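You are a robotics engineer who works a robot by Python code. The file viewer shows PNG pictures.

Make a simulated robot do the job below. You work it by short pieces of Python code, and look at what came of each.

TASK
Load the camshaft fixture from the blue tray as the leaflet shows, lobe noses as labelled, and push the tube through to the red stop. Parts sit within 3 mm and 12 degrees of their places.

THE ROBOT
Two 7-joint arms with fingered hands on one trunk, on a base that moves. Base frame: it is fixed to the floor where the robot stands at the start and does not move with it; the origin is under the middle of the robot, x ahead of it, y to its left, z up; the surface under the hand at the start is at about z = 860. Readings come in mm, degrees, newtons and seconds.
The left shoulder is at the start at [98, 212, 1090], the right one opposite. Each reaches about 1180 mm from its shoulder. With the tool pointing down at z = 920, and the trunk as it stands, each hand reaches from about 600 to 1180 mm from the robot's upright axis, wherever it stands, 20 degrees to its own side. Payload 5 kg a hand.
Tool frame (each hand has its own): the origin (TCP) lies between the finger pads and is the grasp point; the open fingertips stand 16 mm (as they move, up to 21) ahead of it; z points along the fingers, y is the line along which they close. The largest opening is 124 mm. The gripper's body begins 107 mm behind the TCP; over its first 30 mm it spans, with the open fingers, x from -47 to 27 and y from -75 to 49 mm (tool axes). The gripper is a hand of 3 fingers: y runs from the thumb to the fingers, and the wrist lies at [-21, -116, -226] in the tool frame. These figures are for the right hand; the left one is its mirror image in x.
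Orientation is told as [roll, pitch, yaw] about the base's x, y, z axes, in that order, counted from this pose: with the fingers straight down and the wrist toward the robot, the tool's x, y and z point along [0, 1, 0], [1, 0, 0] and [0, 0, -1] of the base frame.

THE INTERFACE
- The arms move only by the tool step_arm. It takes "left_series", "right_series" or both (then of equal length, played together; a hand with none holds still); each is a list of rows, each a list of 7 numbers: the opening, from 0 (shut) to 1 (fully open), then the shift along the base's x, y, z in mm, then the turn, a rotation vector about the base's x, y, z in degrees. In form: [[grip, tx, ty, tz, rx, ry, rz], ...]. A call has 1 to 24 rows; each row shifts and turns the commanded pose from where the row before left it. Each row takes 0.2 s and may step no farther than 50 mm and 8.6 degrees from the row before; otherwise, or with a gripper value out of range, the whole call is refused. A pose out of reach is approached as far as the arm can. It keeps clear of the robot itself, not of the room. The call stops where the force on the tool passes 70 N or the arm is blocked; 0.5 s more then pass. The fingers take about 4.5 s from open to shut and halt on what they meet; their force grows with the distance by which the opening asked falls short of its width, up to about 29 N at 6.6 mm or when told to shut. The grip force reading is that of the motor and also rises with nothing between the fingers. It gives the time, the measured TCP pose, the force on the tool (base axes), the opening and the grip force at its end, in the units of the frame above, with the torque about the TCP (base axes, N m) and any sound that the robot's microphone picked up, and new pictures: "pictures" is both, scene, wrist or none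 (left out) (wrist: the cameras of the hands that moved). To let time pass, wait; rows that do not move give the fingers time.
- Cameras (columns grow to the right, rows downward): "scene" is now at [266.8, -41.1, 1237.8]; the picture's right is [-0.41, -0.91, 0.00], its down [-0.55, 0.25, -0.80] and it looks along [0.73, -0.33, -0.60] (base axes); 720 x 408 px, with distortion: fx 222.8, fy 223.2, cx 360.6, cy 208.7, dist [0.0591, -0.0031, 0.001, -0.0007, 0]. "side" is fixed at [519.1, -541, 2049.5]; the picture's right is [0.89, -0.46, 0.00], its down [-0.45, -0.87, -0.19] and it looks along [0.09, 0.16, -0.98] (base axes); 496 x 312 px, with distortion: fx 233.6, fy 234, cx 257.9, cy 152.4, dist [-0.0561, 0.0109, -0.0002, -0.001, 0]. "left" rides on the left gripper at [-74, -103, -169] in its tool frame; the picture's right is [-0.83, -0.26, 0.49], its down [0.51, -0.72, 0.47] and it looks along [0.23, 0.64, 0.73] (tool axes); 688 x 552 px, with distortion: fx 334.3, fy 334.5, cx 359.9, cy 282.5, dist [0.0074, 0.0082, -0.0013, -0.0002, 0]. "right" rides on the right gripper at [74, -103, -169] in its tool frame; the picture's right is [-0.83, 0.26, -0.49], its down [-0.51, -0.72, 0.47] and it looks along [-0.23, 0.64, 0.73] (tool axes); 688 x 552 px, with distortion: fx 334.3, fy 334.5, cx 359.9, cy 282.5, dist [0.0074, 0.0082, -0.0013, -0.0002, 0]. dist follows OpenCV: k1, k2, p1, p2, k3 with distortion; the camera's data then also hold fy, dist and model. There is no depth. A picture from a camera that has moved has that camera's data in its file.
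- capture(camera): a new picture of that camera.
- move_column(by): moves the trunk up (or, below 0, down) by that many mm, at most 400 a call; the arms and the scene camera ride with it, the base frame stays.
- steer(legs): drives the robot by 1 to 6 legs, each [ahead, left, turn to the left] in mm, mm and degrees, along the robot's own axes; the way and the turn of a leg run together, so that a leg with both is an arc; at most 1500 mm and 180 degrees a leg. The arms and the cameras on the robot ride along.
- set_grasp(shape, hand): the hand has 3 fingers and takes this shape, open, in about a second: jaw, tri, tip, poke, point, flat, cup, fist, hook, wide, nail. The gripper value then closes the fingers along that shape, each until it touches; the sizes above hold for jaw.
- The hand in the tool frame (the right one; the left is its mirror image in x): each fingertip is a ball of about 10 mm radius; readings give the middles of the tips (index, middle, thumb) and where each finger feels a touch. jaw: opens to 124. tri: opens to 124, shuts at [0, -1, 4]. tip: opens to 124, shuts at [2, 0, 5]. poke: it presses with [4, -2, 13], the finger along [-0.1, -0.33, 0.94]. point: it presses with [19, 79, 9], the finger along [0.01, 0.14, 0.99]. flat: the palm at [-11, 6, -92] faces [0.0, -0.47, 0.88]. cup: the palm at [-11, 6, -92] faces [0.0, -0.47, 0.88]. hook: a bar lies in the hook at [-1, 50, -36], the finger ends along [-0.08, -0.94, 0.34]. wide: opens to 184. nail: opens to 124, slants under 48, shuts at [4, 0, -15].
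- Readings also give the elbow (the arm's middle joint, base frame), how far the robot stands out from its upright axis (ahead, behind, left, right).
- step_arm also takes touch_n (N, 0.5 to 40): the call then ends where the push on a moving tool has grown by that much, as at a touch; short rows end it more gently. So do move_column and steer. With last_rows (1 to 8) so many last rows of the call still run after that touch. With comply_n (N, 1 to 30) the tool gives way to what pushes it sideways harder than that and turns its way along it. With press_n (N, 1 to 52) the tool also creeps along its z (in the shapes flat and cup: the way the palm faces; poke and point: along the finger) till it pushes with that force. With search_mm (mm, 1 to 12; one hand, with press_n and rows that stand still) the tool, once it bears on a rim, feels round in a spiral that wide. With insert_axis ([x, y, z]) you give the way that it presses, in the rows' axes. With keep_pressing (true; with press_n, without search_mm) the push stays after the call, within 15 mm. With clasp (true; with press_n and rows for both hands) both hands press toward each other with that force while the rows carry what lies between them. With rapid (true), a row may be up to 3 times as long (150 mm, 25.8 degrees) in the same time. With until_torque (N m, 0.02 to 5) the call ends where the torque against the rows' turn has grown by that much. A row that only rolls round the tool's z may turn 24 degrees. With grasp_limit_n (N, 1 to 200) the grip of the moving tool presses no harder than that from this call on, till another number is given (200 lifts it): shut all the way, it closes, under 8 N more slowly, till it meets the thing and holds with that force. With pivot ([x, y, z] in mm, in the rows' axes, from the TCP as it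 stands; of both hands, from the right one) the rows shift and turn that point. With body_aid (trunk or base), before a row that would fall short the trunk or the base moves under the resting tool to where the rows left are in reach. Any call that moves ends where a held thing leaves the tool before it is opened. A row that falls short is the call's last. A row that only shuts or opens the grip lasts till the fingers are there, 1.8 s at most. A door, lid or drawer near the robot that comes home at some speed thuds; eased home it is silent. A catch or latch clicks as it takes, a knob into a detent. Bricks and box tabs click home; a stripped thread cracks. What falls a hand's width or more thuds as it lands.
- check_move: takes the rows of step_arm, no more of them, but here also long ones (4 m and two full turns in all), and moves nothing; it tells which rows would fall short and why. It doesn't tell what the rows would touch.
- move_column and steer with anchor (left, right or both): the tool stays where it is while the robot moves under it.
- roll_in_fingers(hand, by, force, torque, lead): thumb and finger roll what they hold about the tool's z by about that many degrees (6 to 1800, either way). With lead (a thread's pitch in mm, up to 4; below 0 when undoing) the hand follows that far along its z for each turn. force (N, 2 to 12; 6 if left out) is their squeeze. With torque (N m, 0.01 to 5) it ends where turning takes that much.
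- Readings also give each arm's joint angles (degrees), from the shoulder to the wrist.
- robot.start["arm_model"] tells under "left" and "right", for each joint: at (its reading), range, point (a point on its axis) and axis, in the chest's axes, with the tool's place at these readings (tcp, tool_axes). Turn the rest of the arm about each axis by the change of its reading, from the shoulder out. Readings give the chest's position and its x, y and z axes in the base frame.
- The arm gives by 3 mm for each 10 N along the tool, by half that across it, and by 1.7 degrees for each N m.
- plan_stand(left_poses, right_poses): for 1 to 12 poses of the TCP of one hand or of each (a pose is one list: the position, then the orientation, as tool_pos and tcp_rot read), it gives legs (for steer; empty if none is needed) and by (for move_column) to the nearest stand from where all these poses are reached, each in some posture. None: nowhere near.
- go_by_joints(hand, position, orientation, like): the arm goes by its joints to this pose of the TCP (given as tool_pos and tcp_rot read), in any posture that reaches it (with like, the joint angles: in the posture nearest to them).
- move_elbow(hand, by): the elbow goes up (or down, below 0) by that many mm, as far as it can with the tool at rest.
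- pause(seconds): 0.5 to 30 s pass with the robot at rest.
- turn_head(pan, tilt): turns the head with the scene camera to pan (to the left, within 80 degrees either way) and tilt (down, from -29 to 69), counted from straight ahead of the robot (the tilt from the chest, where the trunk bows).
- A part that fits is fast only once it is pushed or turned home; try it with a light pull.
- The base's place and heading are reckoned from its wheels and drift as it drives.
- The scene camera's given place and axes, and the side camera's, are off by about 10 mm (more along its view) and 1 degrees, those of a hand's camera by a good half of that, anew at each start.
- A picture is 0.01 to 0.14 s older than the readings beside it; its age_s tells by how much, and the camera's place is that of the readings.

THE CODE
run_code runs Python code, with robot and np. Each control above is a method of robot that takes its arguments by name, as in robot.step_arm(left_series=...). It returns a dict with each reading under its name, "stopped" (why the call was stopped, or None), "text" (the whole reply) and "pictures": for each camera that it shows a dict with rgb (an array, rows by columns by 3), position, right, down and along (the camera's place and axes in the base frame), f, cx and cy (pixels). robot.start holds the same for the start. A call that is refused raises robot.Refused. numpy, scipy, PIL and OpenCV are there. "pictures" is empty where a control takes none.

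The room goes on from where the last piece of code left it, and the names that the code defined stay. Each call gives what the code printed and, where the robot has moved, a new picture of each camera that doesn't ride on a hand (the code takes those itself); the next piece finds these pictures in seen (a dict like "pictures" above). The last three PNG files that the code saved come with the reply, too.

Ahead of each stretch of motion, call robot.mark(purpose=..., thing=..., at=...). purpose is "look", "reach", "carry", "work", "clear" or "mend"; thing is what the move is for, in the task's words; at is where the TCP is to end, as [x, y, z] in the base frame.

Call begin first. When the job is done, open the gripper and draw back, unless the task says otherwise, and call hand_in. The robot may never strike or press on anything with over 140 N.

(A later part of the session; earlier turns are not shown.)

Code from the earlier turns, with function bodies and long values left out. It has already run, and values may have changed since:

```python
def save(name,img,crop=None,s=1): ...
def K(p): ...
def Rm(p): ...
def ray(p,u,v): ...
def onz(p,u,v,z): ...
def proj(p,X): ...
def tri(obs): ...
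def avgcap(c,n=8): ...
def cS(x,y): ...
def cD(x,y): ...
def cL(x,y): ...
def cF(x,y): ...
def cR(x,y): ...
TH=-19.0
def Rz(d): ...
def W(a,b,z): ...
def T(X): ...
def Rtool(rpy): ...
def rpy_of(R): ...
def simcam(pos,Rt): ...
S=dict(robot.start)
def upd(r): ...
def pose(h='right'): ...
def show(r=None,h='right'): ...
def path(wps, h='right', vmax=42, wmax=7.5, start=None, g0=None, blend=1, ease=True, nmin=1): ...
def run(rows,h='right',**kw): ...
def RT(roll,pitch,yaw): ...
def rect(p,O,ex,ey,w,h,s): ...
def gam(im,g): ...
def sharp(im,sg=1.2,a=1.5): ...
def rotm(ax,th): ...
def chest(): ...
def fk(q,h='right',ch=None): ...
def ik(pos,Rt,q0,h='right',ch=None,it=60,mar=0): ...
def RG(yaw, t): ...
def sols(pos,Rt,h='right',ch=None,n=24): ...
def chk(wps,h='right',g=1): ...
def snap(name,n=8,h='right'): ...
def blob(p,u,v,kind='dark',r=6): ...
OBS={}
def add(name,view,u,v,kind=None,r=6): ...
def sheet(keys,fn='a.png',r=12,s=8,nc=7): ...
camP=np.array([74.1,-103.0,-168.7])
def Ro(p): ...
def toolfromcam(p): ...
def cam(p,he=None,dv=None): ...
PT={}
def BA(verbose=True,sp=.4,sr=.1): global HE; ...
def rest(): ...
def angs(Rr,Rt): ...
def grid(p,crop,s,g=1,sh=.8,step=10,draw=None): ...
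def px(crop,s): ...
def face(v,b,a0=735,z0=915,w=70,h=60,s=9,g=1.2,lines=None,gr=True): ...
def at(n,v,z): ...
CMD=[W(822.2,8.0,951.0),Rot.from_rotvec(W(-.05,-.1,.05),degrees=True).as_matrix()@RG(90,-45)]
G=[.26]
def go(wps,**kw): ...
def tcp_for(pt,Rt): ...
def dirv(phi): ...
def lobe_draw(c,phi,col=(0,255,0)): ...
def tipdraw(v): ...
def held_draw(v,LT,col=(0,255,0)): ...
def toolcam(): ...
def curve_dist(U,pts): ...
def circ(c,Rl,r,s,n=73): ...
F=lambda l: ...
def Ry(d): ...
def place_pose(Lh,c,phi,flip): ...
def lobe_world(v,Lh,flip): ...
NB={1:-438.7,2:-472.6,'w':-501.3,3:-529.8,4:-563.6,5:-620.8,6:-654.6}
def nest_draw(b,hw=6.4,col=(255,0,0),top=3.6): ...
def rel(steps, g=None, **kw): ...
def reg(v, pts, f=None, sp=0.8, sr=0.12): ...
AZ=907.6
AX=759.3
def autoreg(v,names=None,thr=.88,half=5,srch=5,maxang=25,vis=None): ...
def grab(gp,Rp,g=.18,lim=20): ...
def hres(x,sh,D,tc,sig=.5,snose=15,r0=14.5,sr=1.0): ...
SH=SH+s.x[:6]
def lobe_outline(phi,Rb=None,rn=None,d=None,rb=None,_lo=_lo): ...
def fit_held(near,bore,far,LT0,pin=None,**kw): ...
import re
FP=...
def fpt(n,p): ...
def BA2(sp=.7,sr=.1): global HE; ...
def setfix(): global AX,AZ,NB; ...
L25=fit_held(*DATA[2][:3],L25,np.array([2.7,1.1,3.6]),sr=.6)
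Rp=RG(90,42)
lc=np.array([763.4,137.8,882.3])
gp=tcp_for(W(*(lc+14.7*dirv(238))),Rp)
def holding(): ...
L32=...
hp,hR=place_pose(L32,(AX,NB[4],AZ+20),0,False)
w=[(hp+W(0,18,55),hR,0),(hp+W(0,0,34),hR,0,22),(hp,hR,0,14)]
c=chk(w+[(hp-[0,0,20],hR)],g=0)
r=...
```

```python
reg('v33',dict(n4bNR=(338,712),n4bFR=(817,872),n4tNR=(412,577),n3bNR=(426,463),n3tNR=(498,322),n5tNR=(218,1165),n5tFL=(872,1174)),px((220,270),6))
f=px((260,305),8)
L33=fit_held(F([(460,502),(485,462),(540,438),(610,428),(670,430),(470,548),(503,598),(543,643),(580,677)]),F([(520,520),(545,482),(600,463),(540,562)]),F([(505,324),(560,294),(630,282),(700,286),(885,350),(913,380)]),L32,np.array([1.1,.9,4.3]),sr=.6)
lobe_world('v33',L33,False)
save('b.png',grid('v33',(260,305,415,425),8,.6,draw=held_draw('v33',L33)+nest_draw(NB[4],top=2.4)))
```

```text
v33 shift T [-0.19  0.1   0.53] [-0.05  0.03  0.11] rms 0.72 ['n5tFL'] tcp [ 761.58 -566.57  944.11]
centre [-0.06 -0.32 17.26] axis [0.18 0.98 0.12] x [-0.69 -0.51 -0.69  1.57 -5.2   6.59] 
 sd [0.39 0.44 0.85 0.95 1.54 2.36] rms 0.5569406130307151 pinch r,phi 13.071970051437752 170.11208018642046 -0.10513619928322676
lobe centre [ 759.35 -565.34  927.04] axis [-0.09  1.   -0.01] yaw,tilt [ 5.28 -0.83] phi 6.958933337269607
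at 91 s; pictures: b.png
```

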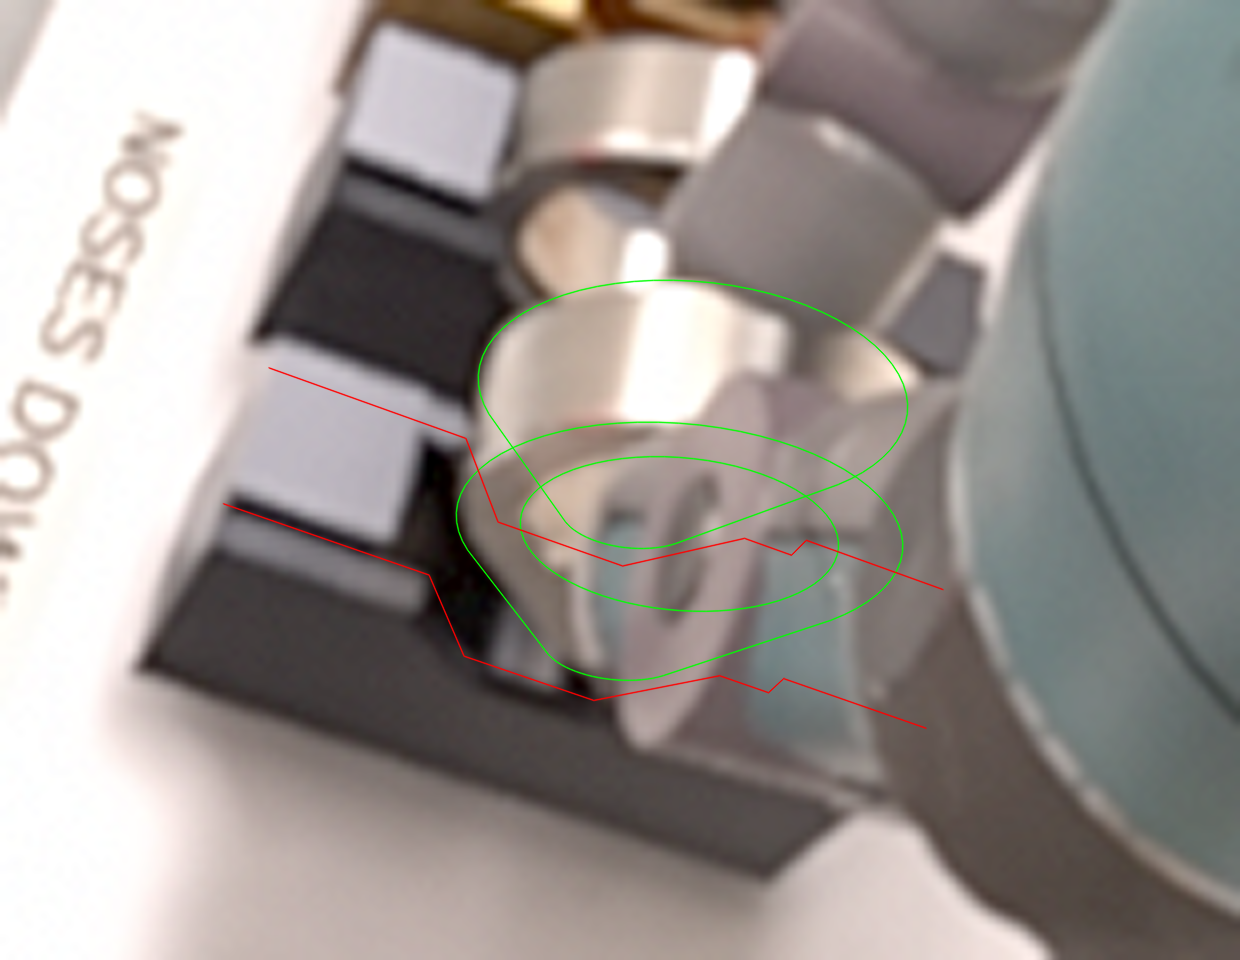

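```python
def rel(steps,g=None,yaws=(),**kw):
    rows=[[float(s[3] if len(s)>3 else (G[0] if g is None else g)),*map(float,W(*s[:3])),0,0,float(yaws[i]) if i<len(yaws) else 0] for i,s in enumerate(steps)]
    r=run(rows,**kw); G[0]=rows[-1][0]; p,Rr=rest(); CMD[1]=Rz(sum(yaws))@CMD[1]
    if r['stopped']: CMD[0]=(p+pose()[0])/2
    else: CMD[0]=CMD[0]+np.sum([x[1:4] for x in rows],0)
    print('   rest',T(p),'cmd',T(CMD[0])); return r
r=rel([(-.3,.7,-1.5),(-.2,.6,-2),(0,0,-2)]+[(0,0,-1.5)]*8+[(0,0,0)]*2,yaws=(-1.8,-1.7),touch_n=3.5)
snap('v34'); autoreg('v34'); lobe_world('v34',L33,False)
save('a.png',grid('v34',(230,280,420,470),6,.5))
```

```text
t 93.3 stop None | T [ 759.25 -565.42  926.  ] rpyT [ 8.  -4.6 80.8] | F(T) [ 1.3  -0.71  0.1 ] M(T) [-0.02 -0.01  0.02] open 7.1 gf 16.9
   q [0.4, 91.8, 40.0, 61.5, 131.5, -99.2, -81.5] tips [[2.5, 13.4, 4.7], [-12.2, -3.4, -71.2], [-0.2, -12.9, 2.9]] elbow [ 358.84 -605.67 1105.8 ]
    left_mean force [0.05, -0.11, -0.18]
    right_mean force [0.99, -0.85, 0.01]
    right_touch [[2.1, 6.7, 4.2], None, [1.2, -4.9, 4.0]]
    right joints allow a turn about the tool's z of [170.0, -70.0]
   rest [ 760.   -564.94  926.88] cmd [ 761.52 -564.13  926.44]
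v34 shift T [ 0.35 -0.23  1.31] [-0.08  0.02  0.21] rms 1.15 ['n5tFL', 'n4bFR', 'n4tNR', 'wiNL'] tcp [ 760.35 -565.17  928.19]
   marks 6
v34 shift T [0.04 0.4  0.09] [-0.02  0.02  0.03] rms 0.41 ['n3tNR'] tcp [ 760.04 -564.54  926.97]
lobe centre [ 757.9  -563.18  909.89] axis [-0.03  1.   -0.01] yaw,tilt [ 1.85 -0.83] phi 6.979276675684122
at 93 s; pictures: scene, side, a.png
```

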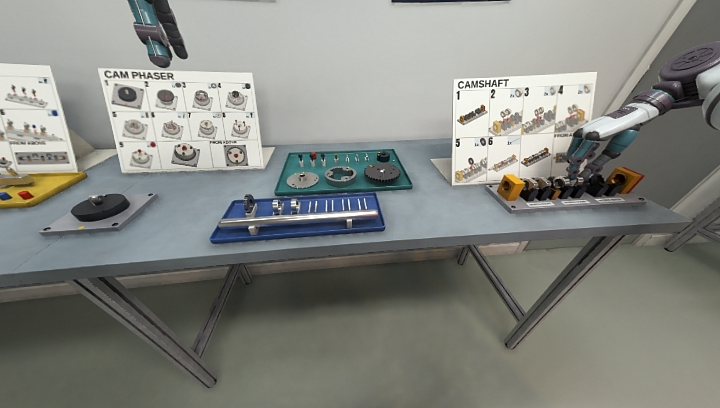

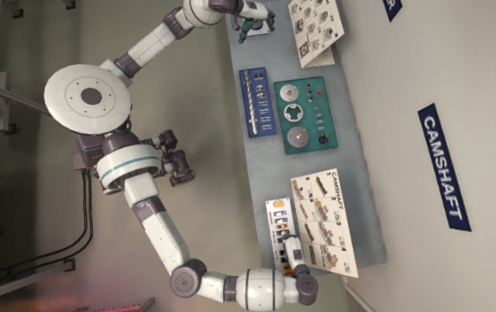

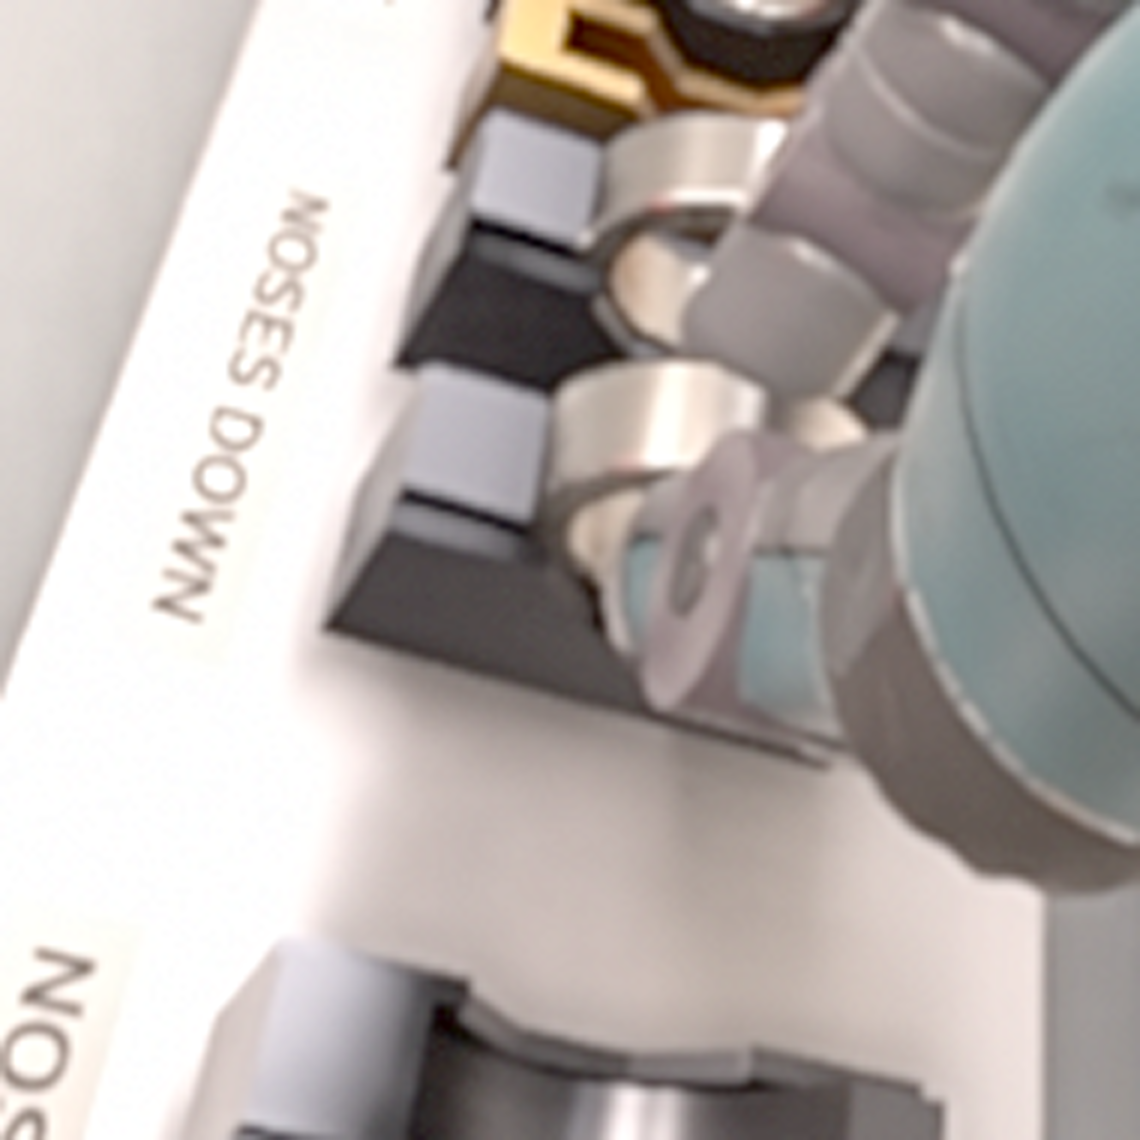

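```python
robot.mark(purpose='clear',thing='fourth cam lobe, now in its nest',at=(CMD[0]+W(0,0,42)).tolist())
r=rel([(0,0,0,.115),(0,0,0,.115),(0,0,6,.115),(0,0,16,.115),(0,4,22,.18)])
for k in [k for k in OBS if k[0]=='n5tFL' and k[1] in('v33','v34')]: del OBS[k]
snap('v35'); autoreg('v35')
save('a.png',grid('v35',(220,300,400,500),6,.55,draw=lobe_draw(np.array([AX,NB[3],AZ]),0)+lobe_draw(np.array([AX,NB[4],AZ]),0)))
for b,tp,n,tq in [(226.2,-18,5,40),(226.2,-25,5,33),(226.2,-30,5,28),(182,-36,6,20),(182,-42,6,14)]:
    Rp=RG(90,tp); gp=tcp_for(W(*(np.array([763.5,b,882.2])+15.4*dirv(98))),Rp)
    w=[(W(757,-470,995),RG(86,-8)),(W(770,-200,1000),RG(90,tp/2)),(gp+W(10,0,50),Rp),(gp,Rp),(gp+W(0,0,60),Rp),(W(760,-200,1000),RG(88,5)),(W(760,NB[n],980),RG(85,tq)),(W(760,NB[n],925),RG(85,tq))]
    print(b,tp,chk(w)['text'].split('\n')[0])
```

```text
t 95.4 stop None | T [ 760.2  -559.91  969.9 ] rpyT [ 8.  -4.6 80.7] | F(T) [-0.57 -0.2   0.  ] M(T) [ 0.03 -0.01 -0.01] open 21.7 gf 0.0
   q [3.5, 92.6, 41.7, 61.6, 130.4, -102.2, -78.1] tips [[2.3, 21.2, 5.1], [-12.1, -4.8, -56.9], [0.1, -22.4, 3.8]] elbow [ 362.75 -604.75 1111.8 ]
    right joints allow a turn about the tool's z of [160.0, -30.0]
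   rest [ 759.34 -560.92  970.43] cmd [ 761.52 -560.13  970.44]
v35 shift T [-0.37  1.33  0.14] [-0.01  0.01  0.04] rms 0.28 [] tcp [ 758.98 -559.59  970.57]
   marks 7
226.2 -18 every row is in reach
226.2 -25 right hand would fall short: row 3, 4, 5 (row 3: joint 2 at its end (1 is at the shoulder); short by 12.0 mm and 0.0 degrees; another posture of the arm reaches the last pose; with body_aid the robot looks for a place from which the rows are in reach)
226.2 -30 right hand would fall short: row 3, 4, 5 (row 3: joint 2 at its end (1 is at the shoulder); short by 25.0 mm and 1.0 degrees; another posture of the arm reaches the last pose; with body_aid the robot looks for a place from which the rows are in reach)
182 -36 every row is in reach
182 -42 right hand would fall short: row 3, 4, 5 (row 3: joint 2 at its end (1 is at the shoulder); short by 13.0 mm and 1.0 degrees; another posture of the arm reaches the last pose; with body_aid the robot looks for a place from which the rows are in reach)
at 95 s; pictures: scene, side, a.png
```

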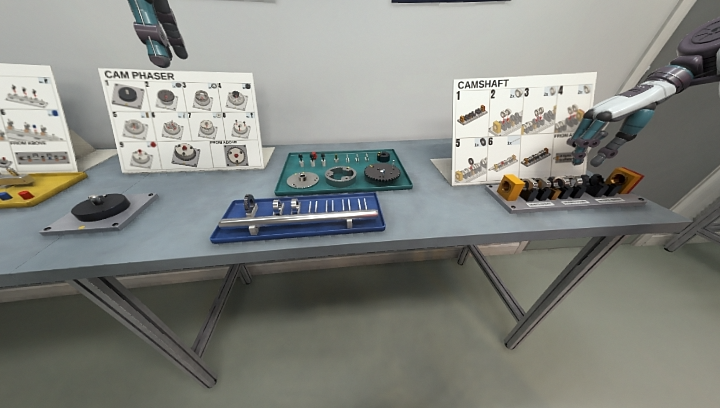

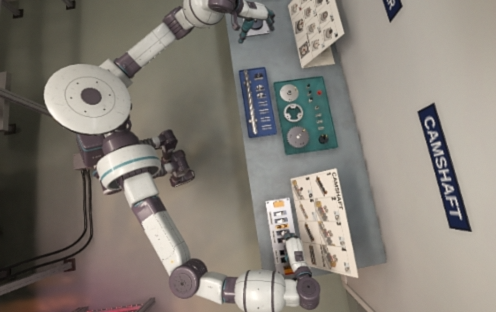

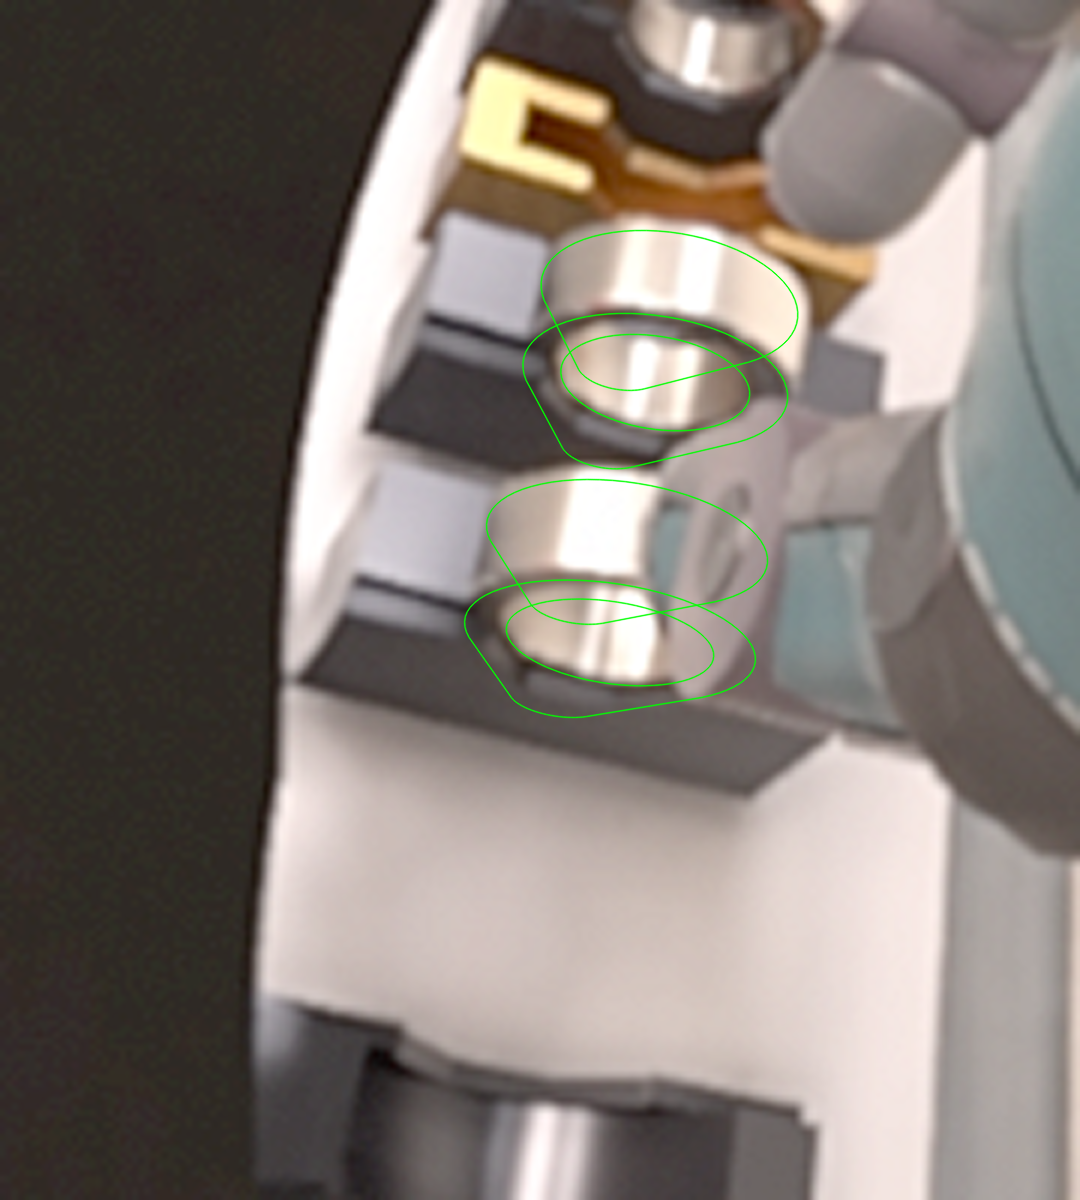

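```python
AZ=907.0
Rp=RG(90,-16); lc=np.array([763.5,226.4,882.2]); gp=tcp_for(W(*(lc+15.4*dirv(99))),Rp); print(T(gp))
c=cam('v35'); CMD[0],CMD[1]=c['tp']+W(1,0,0),c['tR']
w=[(W(755,-480,995),RG(85,-4),.18),(W(765,-200,1000),RG(90,-8),.18),(gp+W(4,-35,80),Rp,.18),(gp+W(5,0,52),Rp,.18),(gp+W(4,0,28),Rp,.18,18)]
c=chk(w+[(gp,Rp),(gp+[0,0,60],Rp)]); print(c['text'],len(path(w,start=CMD,wmax=8.5)))
robot.mark(purpose='reach',thing='fifth cam lobe on the blue tray',at=gp.tolist())
if 'every row is in reach' in c['text']:
    r=go(w,wmax=8.5,vmax=46,hold=1); snap('v36'); autoreg('v36',thr=.8,maxang=35)
    save('a.png',grid('v36',(200,240,430,520),4.5,1.))
    save('b.png',grid('v36',(250,300,410,470),6,1.,draw=lobe_draw(lc,60)+lobe_draw(lc-[0,44.2,0],60)+[(W(*PT[n]),(255,0,0)) for n in PT if re.fullmatch('[rl][123][nf]',n)]))
```

```text
[781.47 226.4  888.08]
every row is in reach
right fingertips at the last pose, as now bent (base frame): [[816.0, -20.0, 944.0], [836.0, -55.0, 1000.0], [804.0, -62.0, 944.0]] 22
t 100.0 stop None | T [783.69 227.33 914.5 ] rpyT [16.   0.3 89.9] | F(T) [-0.13  0.06 -0.4 ] M(T) [-0.01 -0.03  0.02] open 21.7 gf 0.0
   q [-40.7, 146.5, 72.7, 78.4, 136.9, -59.0, -34.9] tips [[2.3, 21.2, 5.1], [-12.1, -4.8, -56.9], [0.1, -22.4, 3.8]] elbow [ 626.04 -256.88 1174.1 ]
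    right joints allow a turn about the tool's z of [70.0, 0.0]
   rest [784.18 225.92 914.25] err [-1.3  -0.48 -1.83] [-0.32 -0.02 -0.04]
v36 shift T [0.86 1.6  0.62] [ 0.01 -0.03  0.09] rms 0.58 ['bLf'] tcp [785.04 227.52 914.87]
   marks 3
v36 shift T [0.95 1.6  0.9 ] [ 0.02 -0.01  0.04] rms 0.33 [] tcp [785.13 227.52 915.14]
at 100 s; pictures: scene, side, a.png, b.png
```

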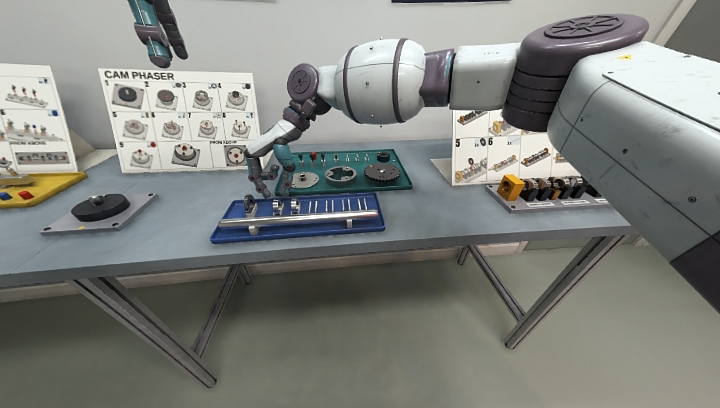

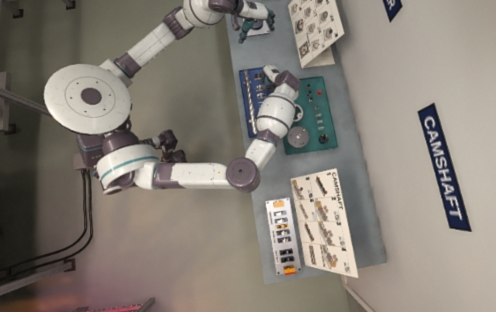

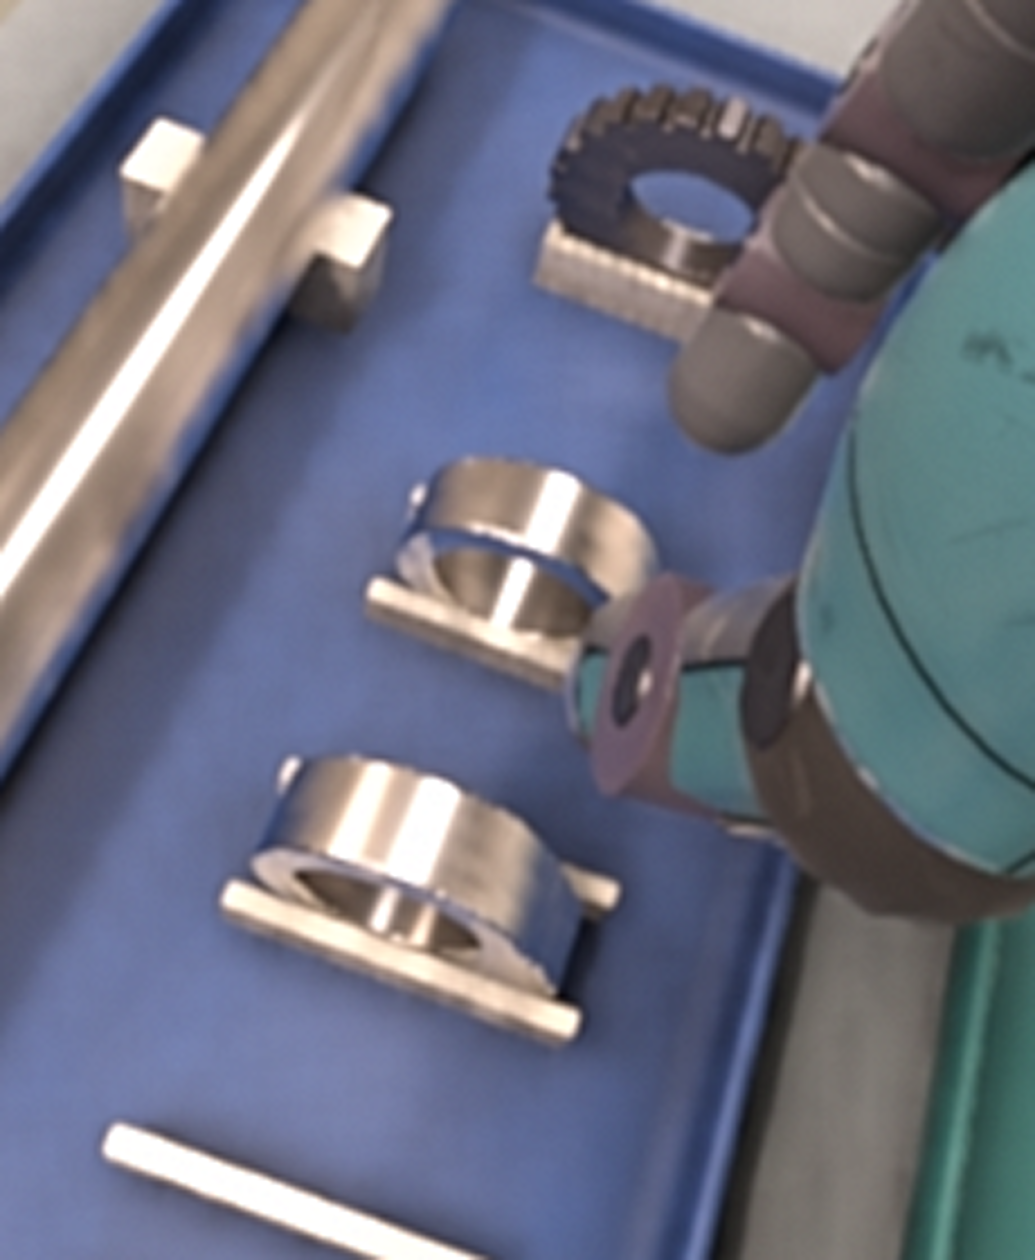

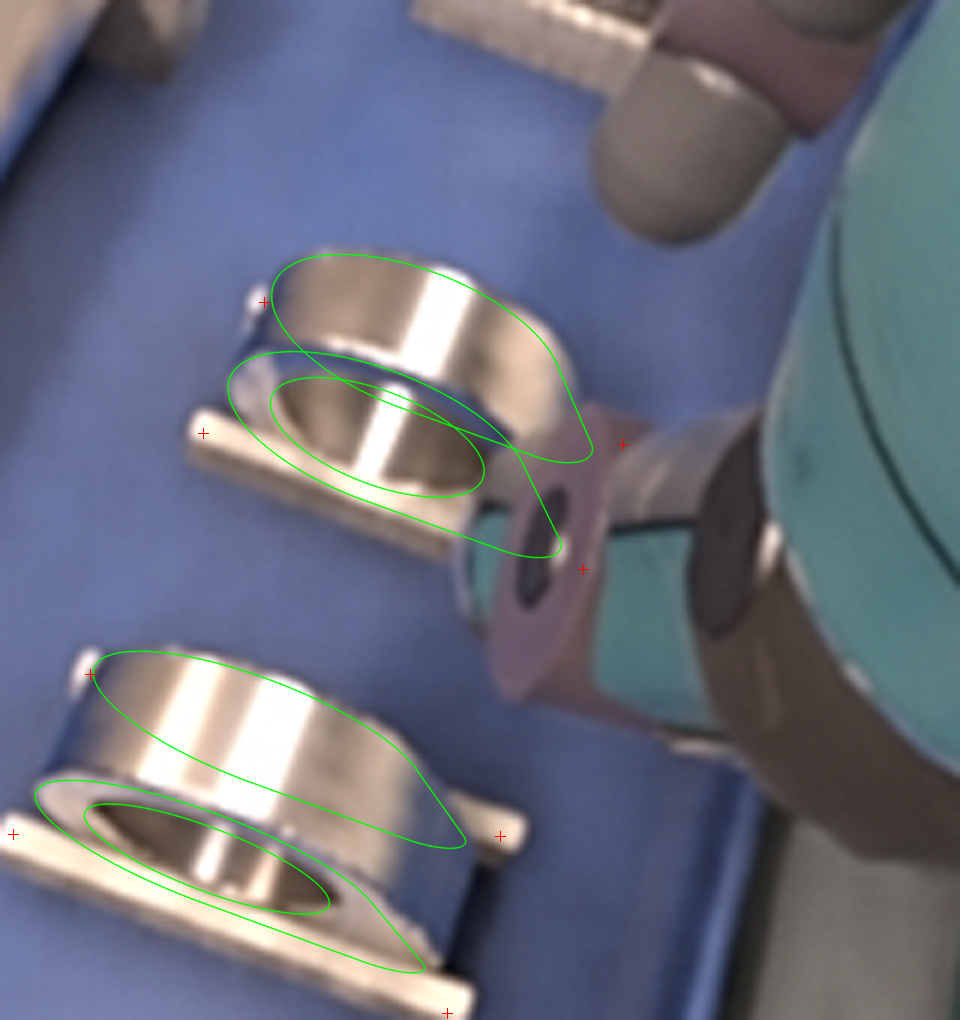

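```python
lc=np.array([764.0,226.8,882.3]); gp=tcp_for(W(*(lc+15.4*dirv(99))),Rp)
c=cam('v36'); CMD[0],CMD[1]=c['tp'],c['tR']
r=grab(gp,Rp,lim=18); snap('v37')
save('a.png',grid('v37',(270,280,410,430),5,.9,draw=lobe_draw(lc,60)))
c=cam('v37'); LT=(c['tR'].T@(W(*lc)-c['tp']), c['tR'].T@Rz(TH)@Ry(-60)); print(LT[0])
if holding():
    robot.mark(purpose='carry',thing='fifth cam lobe to a NOSES BACK nest',at=W(AX,NB[5],AZ+20).tolist())
    r=go([(gp+W(0,0,12),Rp,0,8),(gp+W(0,0,50),Rp,0,22),(W(770,170,980),RG(90,-6),0),(W(755,-200,1000),RG(88,34),0)],wmax=8,vmax=46); snap('v38')
    save('b.png',grid('v38',(285,305,415,415),9,1.0))
    save('c.png',grid('v38',(285,305,415,415),6,1.0,draw=held_draw('v38',LT)))
```

```text
t 102.7 stop None | T [783.42 225.65 889.1 ] rpyT [15.8 -0.4 89.8] | F(T) [-0.47 -0.16  0.2 ] M(T) [ 0.02  0.01 -0.06] open 9.4 gf 18.1
   q [-42.5, 146.0, 72.4, 79.2, 136.3, -56.8, -35.8] tips [[3.8, 11.9, 4.4], [-12.5, -4.2, -66.7], [-0.5, -14.2, 2.9]] elbow [ 627.67 -262.24 1158.6 ]
    left_mean force [0.07, 0.11, -0.03]
    right_mean force [0.08, 0.25, 0.29]
    right_touch [[3.1, 5.8, 4.4], None, [2.1, -6.3, 3.4]]
    right joints allow a turn about the tool's z of [70.0, -10.0]
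[16.67  1.26 11.23]
t 106.0 stop None | T [ 757.06 -202.14 1001.5 ] rpyT [-33.9  -1.5  88.4] | F(T) [-0.28 -0.1  -0.1 ] M(T) [-0.02  0.   -0.04] open 8.8 gf 17.6
   q [-13.5, 87.5, 65.3, 120.8, 100.6, -54.8, -51.9] tips [[3.8, 11.9, 4.4], [-11.4, -1.6, -70.9], [0.6, -12.6, 2.7]] elbow [ 335.22 -612.32 1085.  ]
    right_touch [[1.9, 5.3, 5.6], None, [0.2, -5.9, 3.3]]
    right joints allow a turn about the tool's z of [180.0, -160.0]
   rest [ 757.64 -202.31 1002.03] err [ 2.64 -2.31  2.03] [ 0.26 -0.01 -0.02]
at 106 s; pictures: scene, side, a.png, b.png, c.png
```

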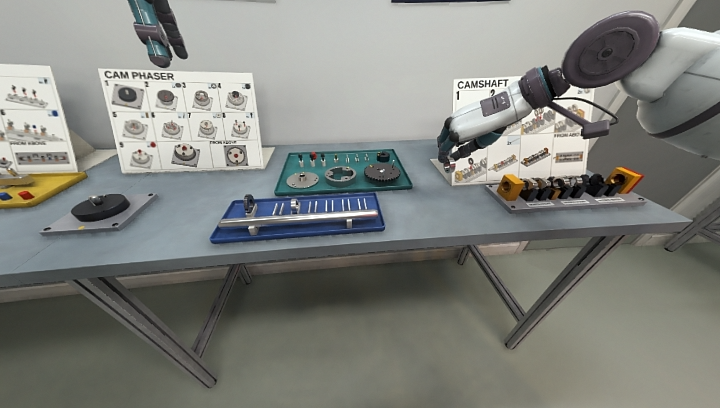

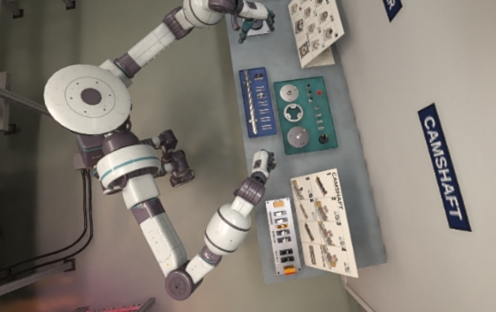

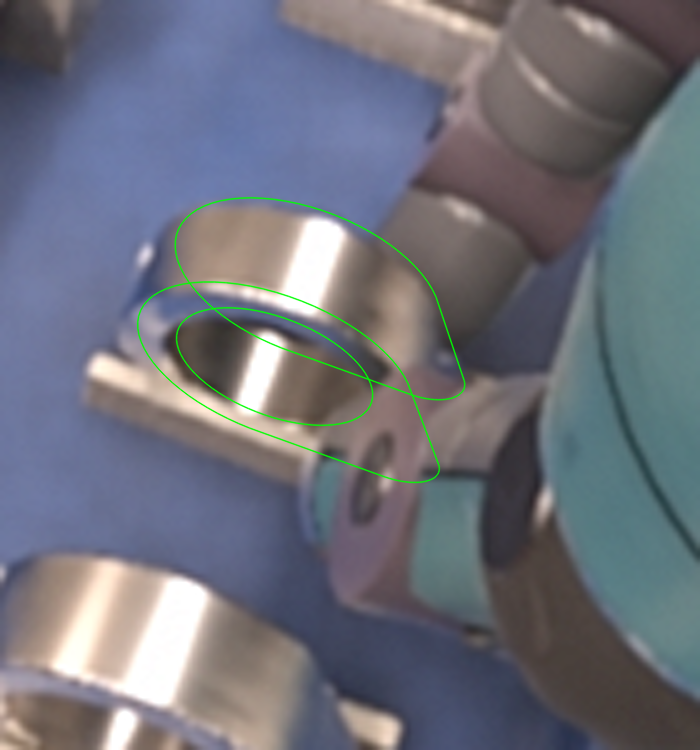

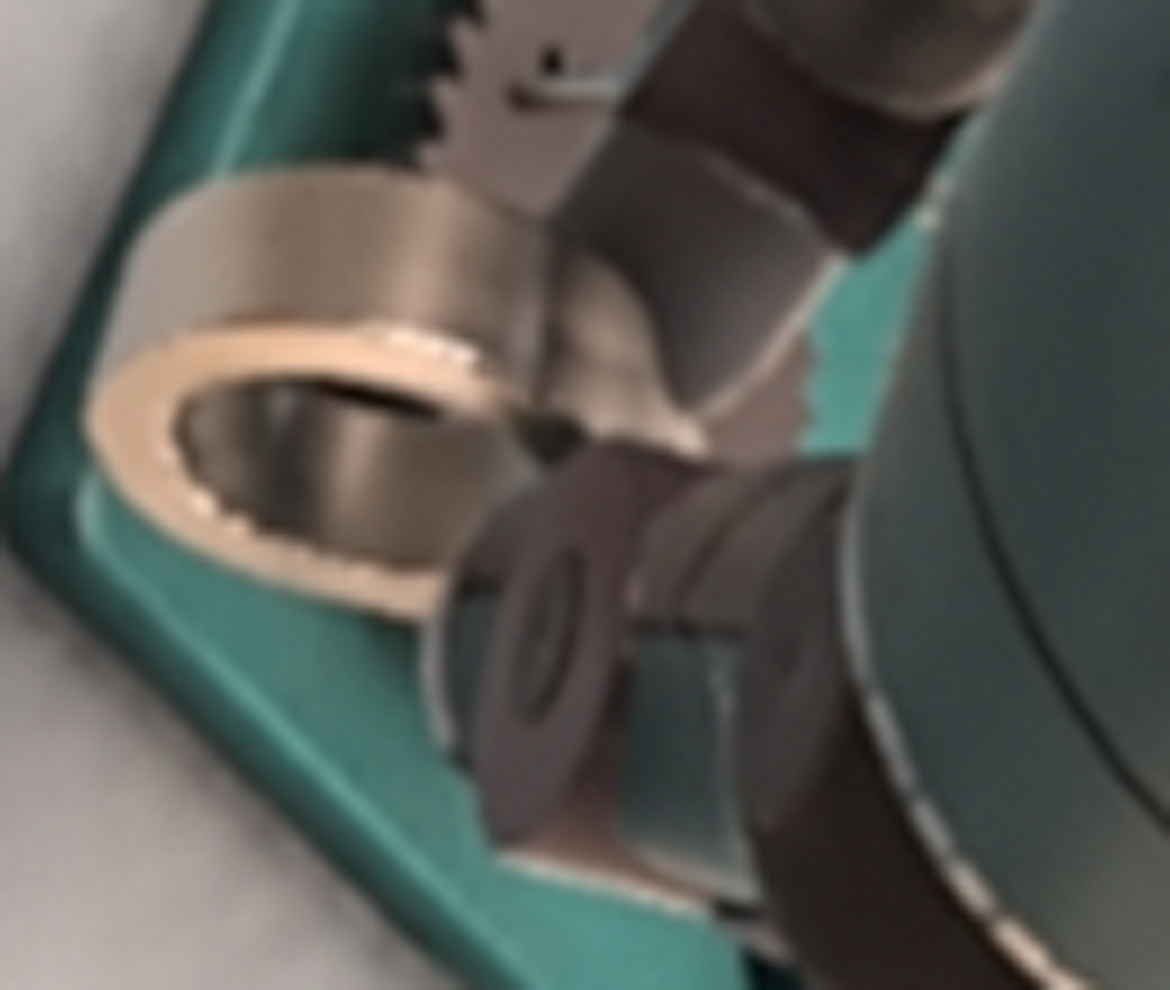

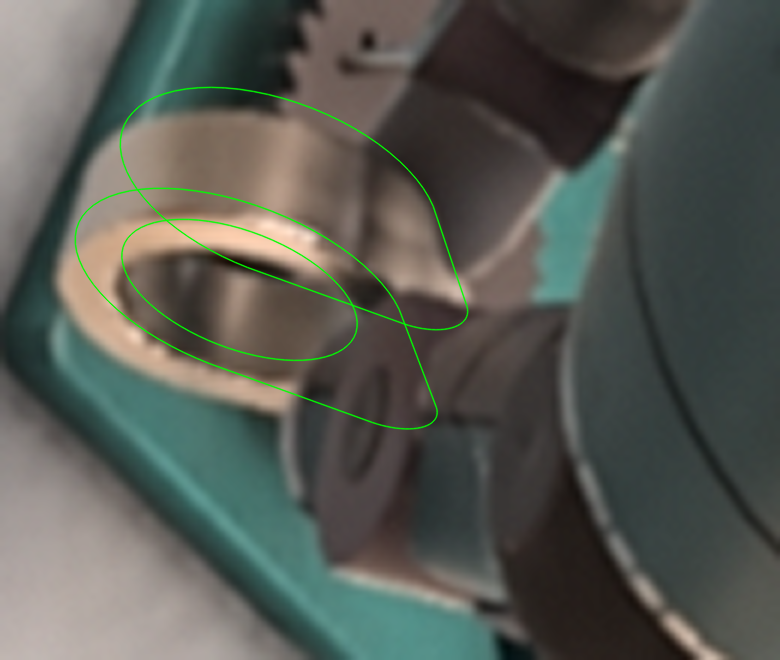

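```python
f=px((285,305),9); SH[0]=17.3
L38=fit_held(F([(84,420),(110,375),(180,335),(280,322),(380,335),(470,372),(115,485),(180,540),(260,580),(340,605),(415,622)]),F([(172,425),(200,388),(280,373),(370,385),(450,412),(195,485),(250,525),(330,557),(410,572)]),F([(150,215),(220,177),(320,165),(420,175),(520,212),(610,272),(672,395),(706,440)]),LT,np.array([1.7,-.3,4.1]),r0=15.5,sr=1.2)
lobe_world('v38',L38,False)
save('c.png',grid('v38',(285,305,415,415),6,1.0,draw=held_draw('v38',L38)))
hp,hR=place_pose(L38,(AX,NB[5],AZ+19),120,False); print(T(hp),rpy_of(Rz(-TH)@hR),'cam',T(hp+hR@camP))
w=[(hp+W(0,18,56),hR,0),(hp+W(0,0,36),hR,0,22),(hp,hR,0,14)]
c=chk(w+[(hp-[0,0,20],hR)],g=0); print(c['text'])
```

```text
centre [17.52 -2.76  8.9 ] axis [0.1  0.99 0.07] x [ 0.85 -4.02 -2.32  3.9  -5.64  6.42] 
 sd [0.35 0.62 1.2  0.59 0.82 2.14] rms 0.48184442777524433 pinch r,phi 16.70201465097491 24.852629424089763 0.5360917075643831
lobe centre [ 748.03 -204.37  984.79] axis [-0.01  1.   -0.09] yaw,tilt [ 0.67 -5.22] phi 116.0741928207634
[ 767.51 -620.4   943.95] [-37.63  -6.75  88.08] cam [ 602.14 -727.58 1019.59]
every row is in reach
right fingertips at the last pose, as now bent (base frame): [[528.0, -825.0, 919.0], [488.0, -833.0, 986.0], [520.0, -849.0, 919.0]]
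at 106 s; pictures: scene, side, c.png
```

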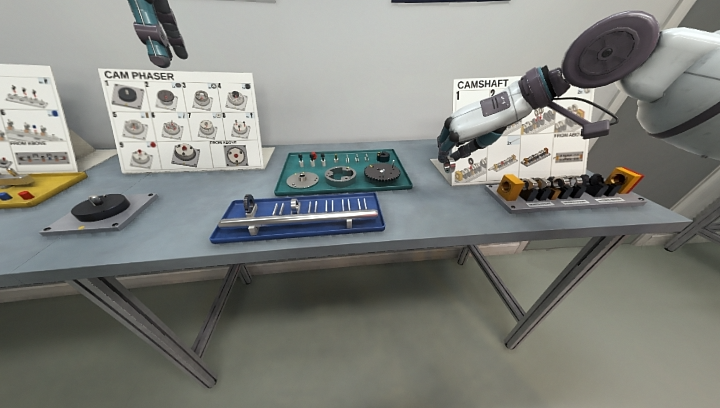

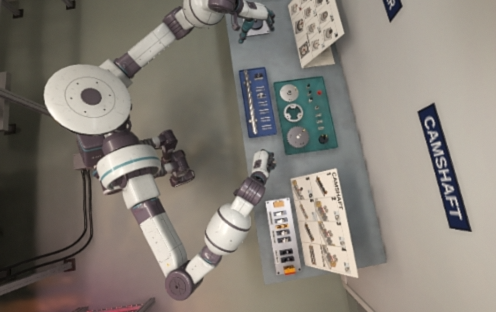

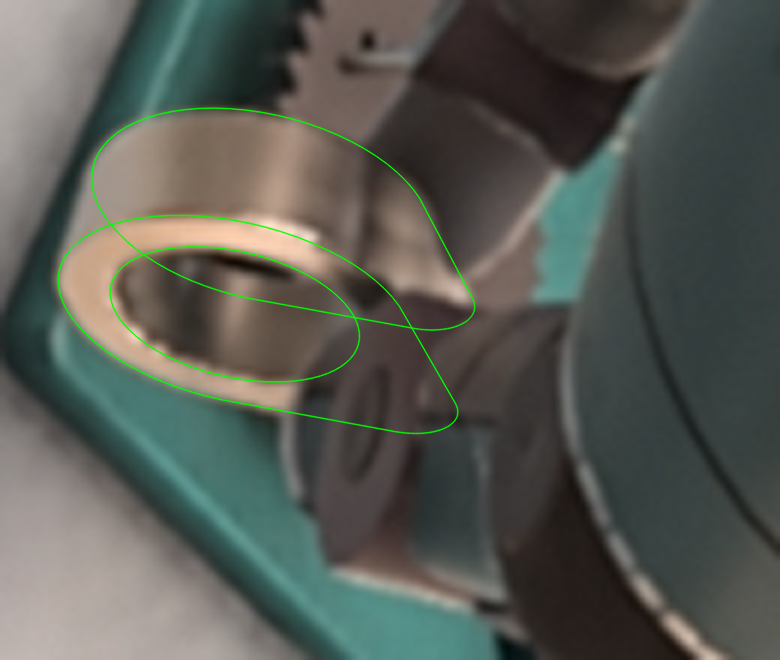

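```python
CMD[0]=CMD[0]+W(1.5,-1.5,1.2)
r=go(w,hold=2); snap('v39'); autoreg('v39',thr=.85,maxang=35)
lobe_world('v39',L38,False)
ALLN=['n%d%s%s%s'%(i,k,a,b) for i in range(1,7) for k in 'tcb' for a in 'FN' for b in 'LR']+[g+k+a+b for g in 'gew' for k in('','b') for a in 'FN' for b in 'LR']
for n in ALLN: PT[n]=fpt(n,FP)
save('a.png',grid('v39',(180,270,410,520),5.5,.55))
save('b.png',grid('v39',(180,270,410,520),5.5,.55,draw=held_draw('v39',L38)+[(W(*PT[n]),(0,255,255)) for n in ALLN if n[-2]=='N']))
```

```text
t 109.4 stop None | T [ 768.08 -620.55  943.4 ] rpyT [-37.5  -6.9  88.3] | F(T) [ 0.03 -0.09  0.5 ] M(T) [-0.01 -0.   -0.02] open 7.9 gf 18.0
   q [-9.6, 70.8, 69.5, 78.4, 121.1, -80.7, -106.9] tips [[4.6, 12.0, 4.8], [-11.4, -1.6, -70.9], [1.8, -13.3, 3.1]] elbow [ 236.67 -630.82  993.3 ]
    left_mean force [0.17, 0.17, 0.39]
    right_mean force [-0.02, 0.15, -0.98]
    right_touch [[4.7, 5.9, 5.3], None, [2.2, -6.2, 3.2]]
    right joints allow a turn about the tool's z of [80.0, -90.0]
   rest [ 767.15 -620.48  944.3 ] err [-0.37 -0.08  0.35] [0.1  0.15 0.08]
v39 shift T [ 0.69 -0.25  0.27] [-0.07  0.01  0.04] rms 0.63 ['n4tFR'] tcp [ 767.84 -620.73  944.57]
   marks 7
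v39 shift T [ 0.73 -0.03  0.41] [-0.13 -0.01  0.05] rms 0.39 [] tcp [ 767.87 -620.51  944.71]
lobe centre [ 759.39 -620.9   926.78] axis [-0.  1. -0.] yaw,tilt [ 0.14 -0.02] phi 119.89366770225843
at 109 s; pictures: scene, side, a.png, b.png
```

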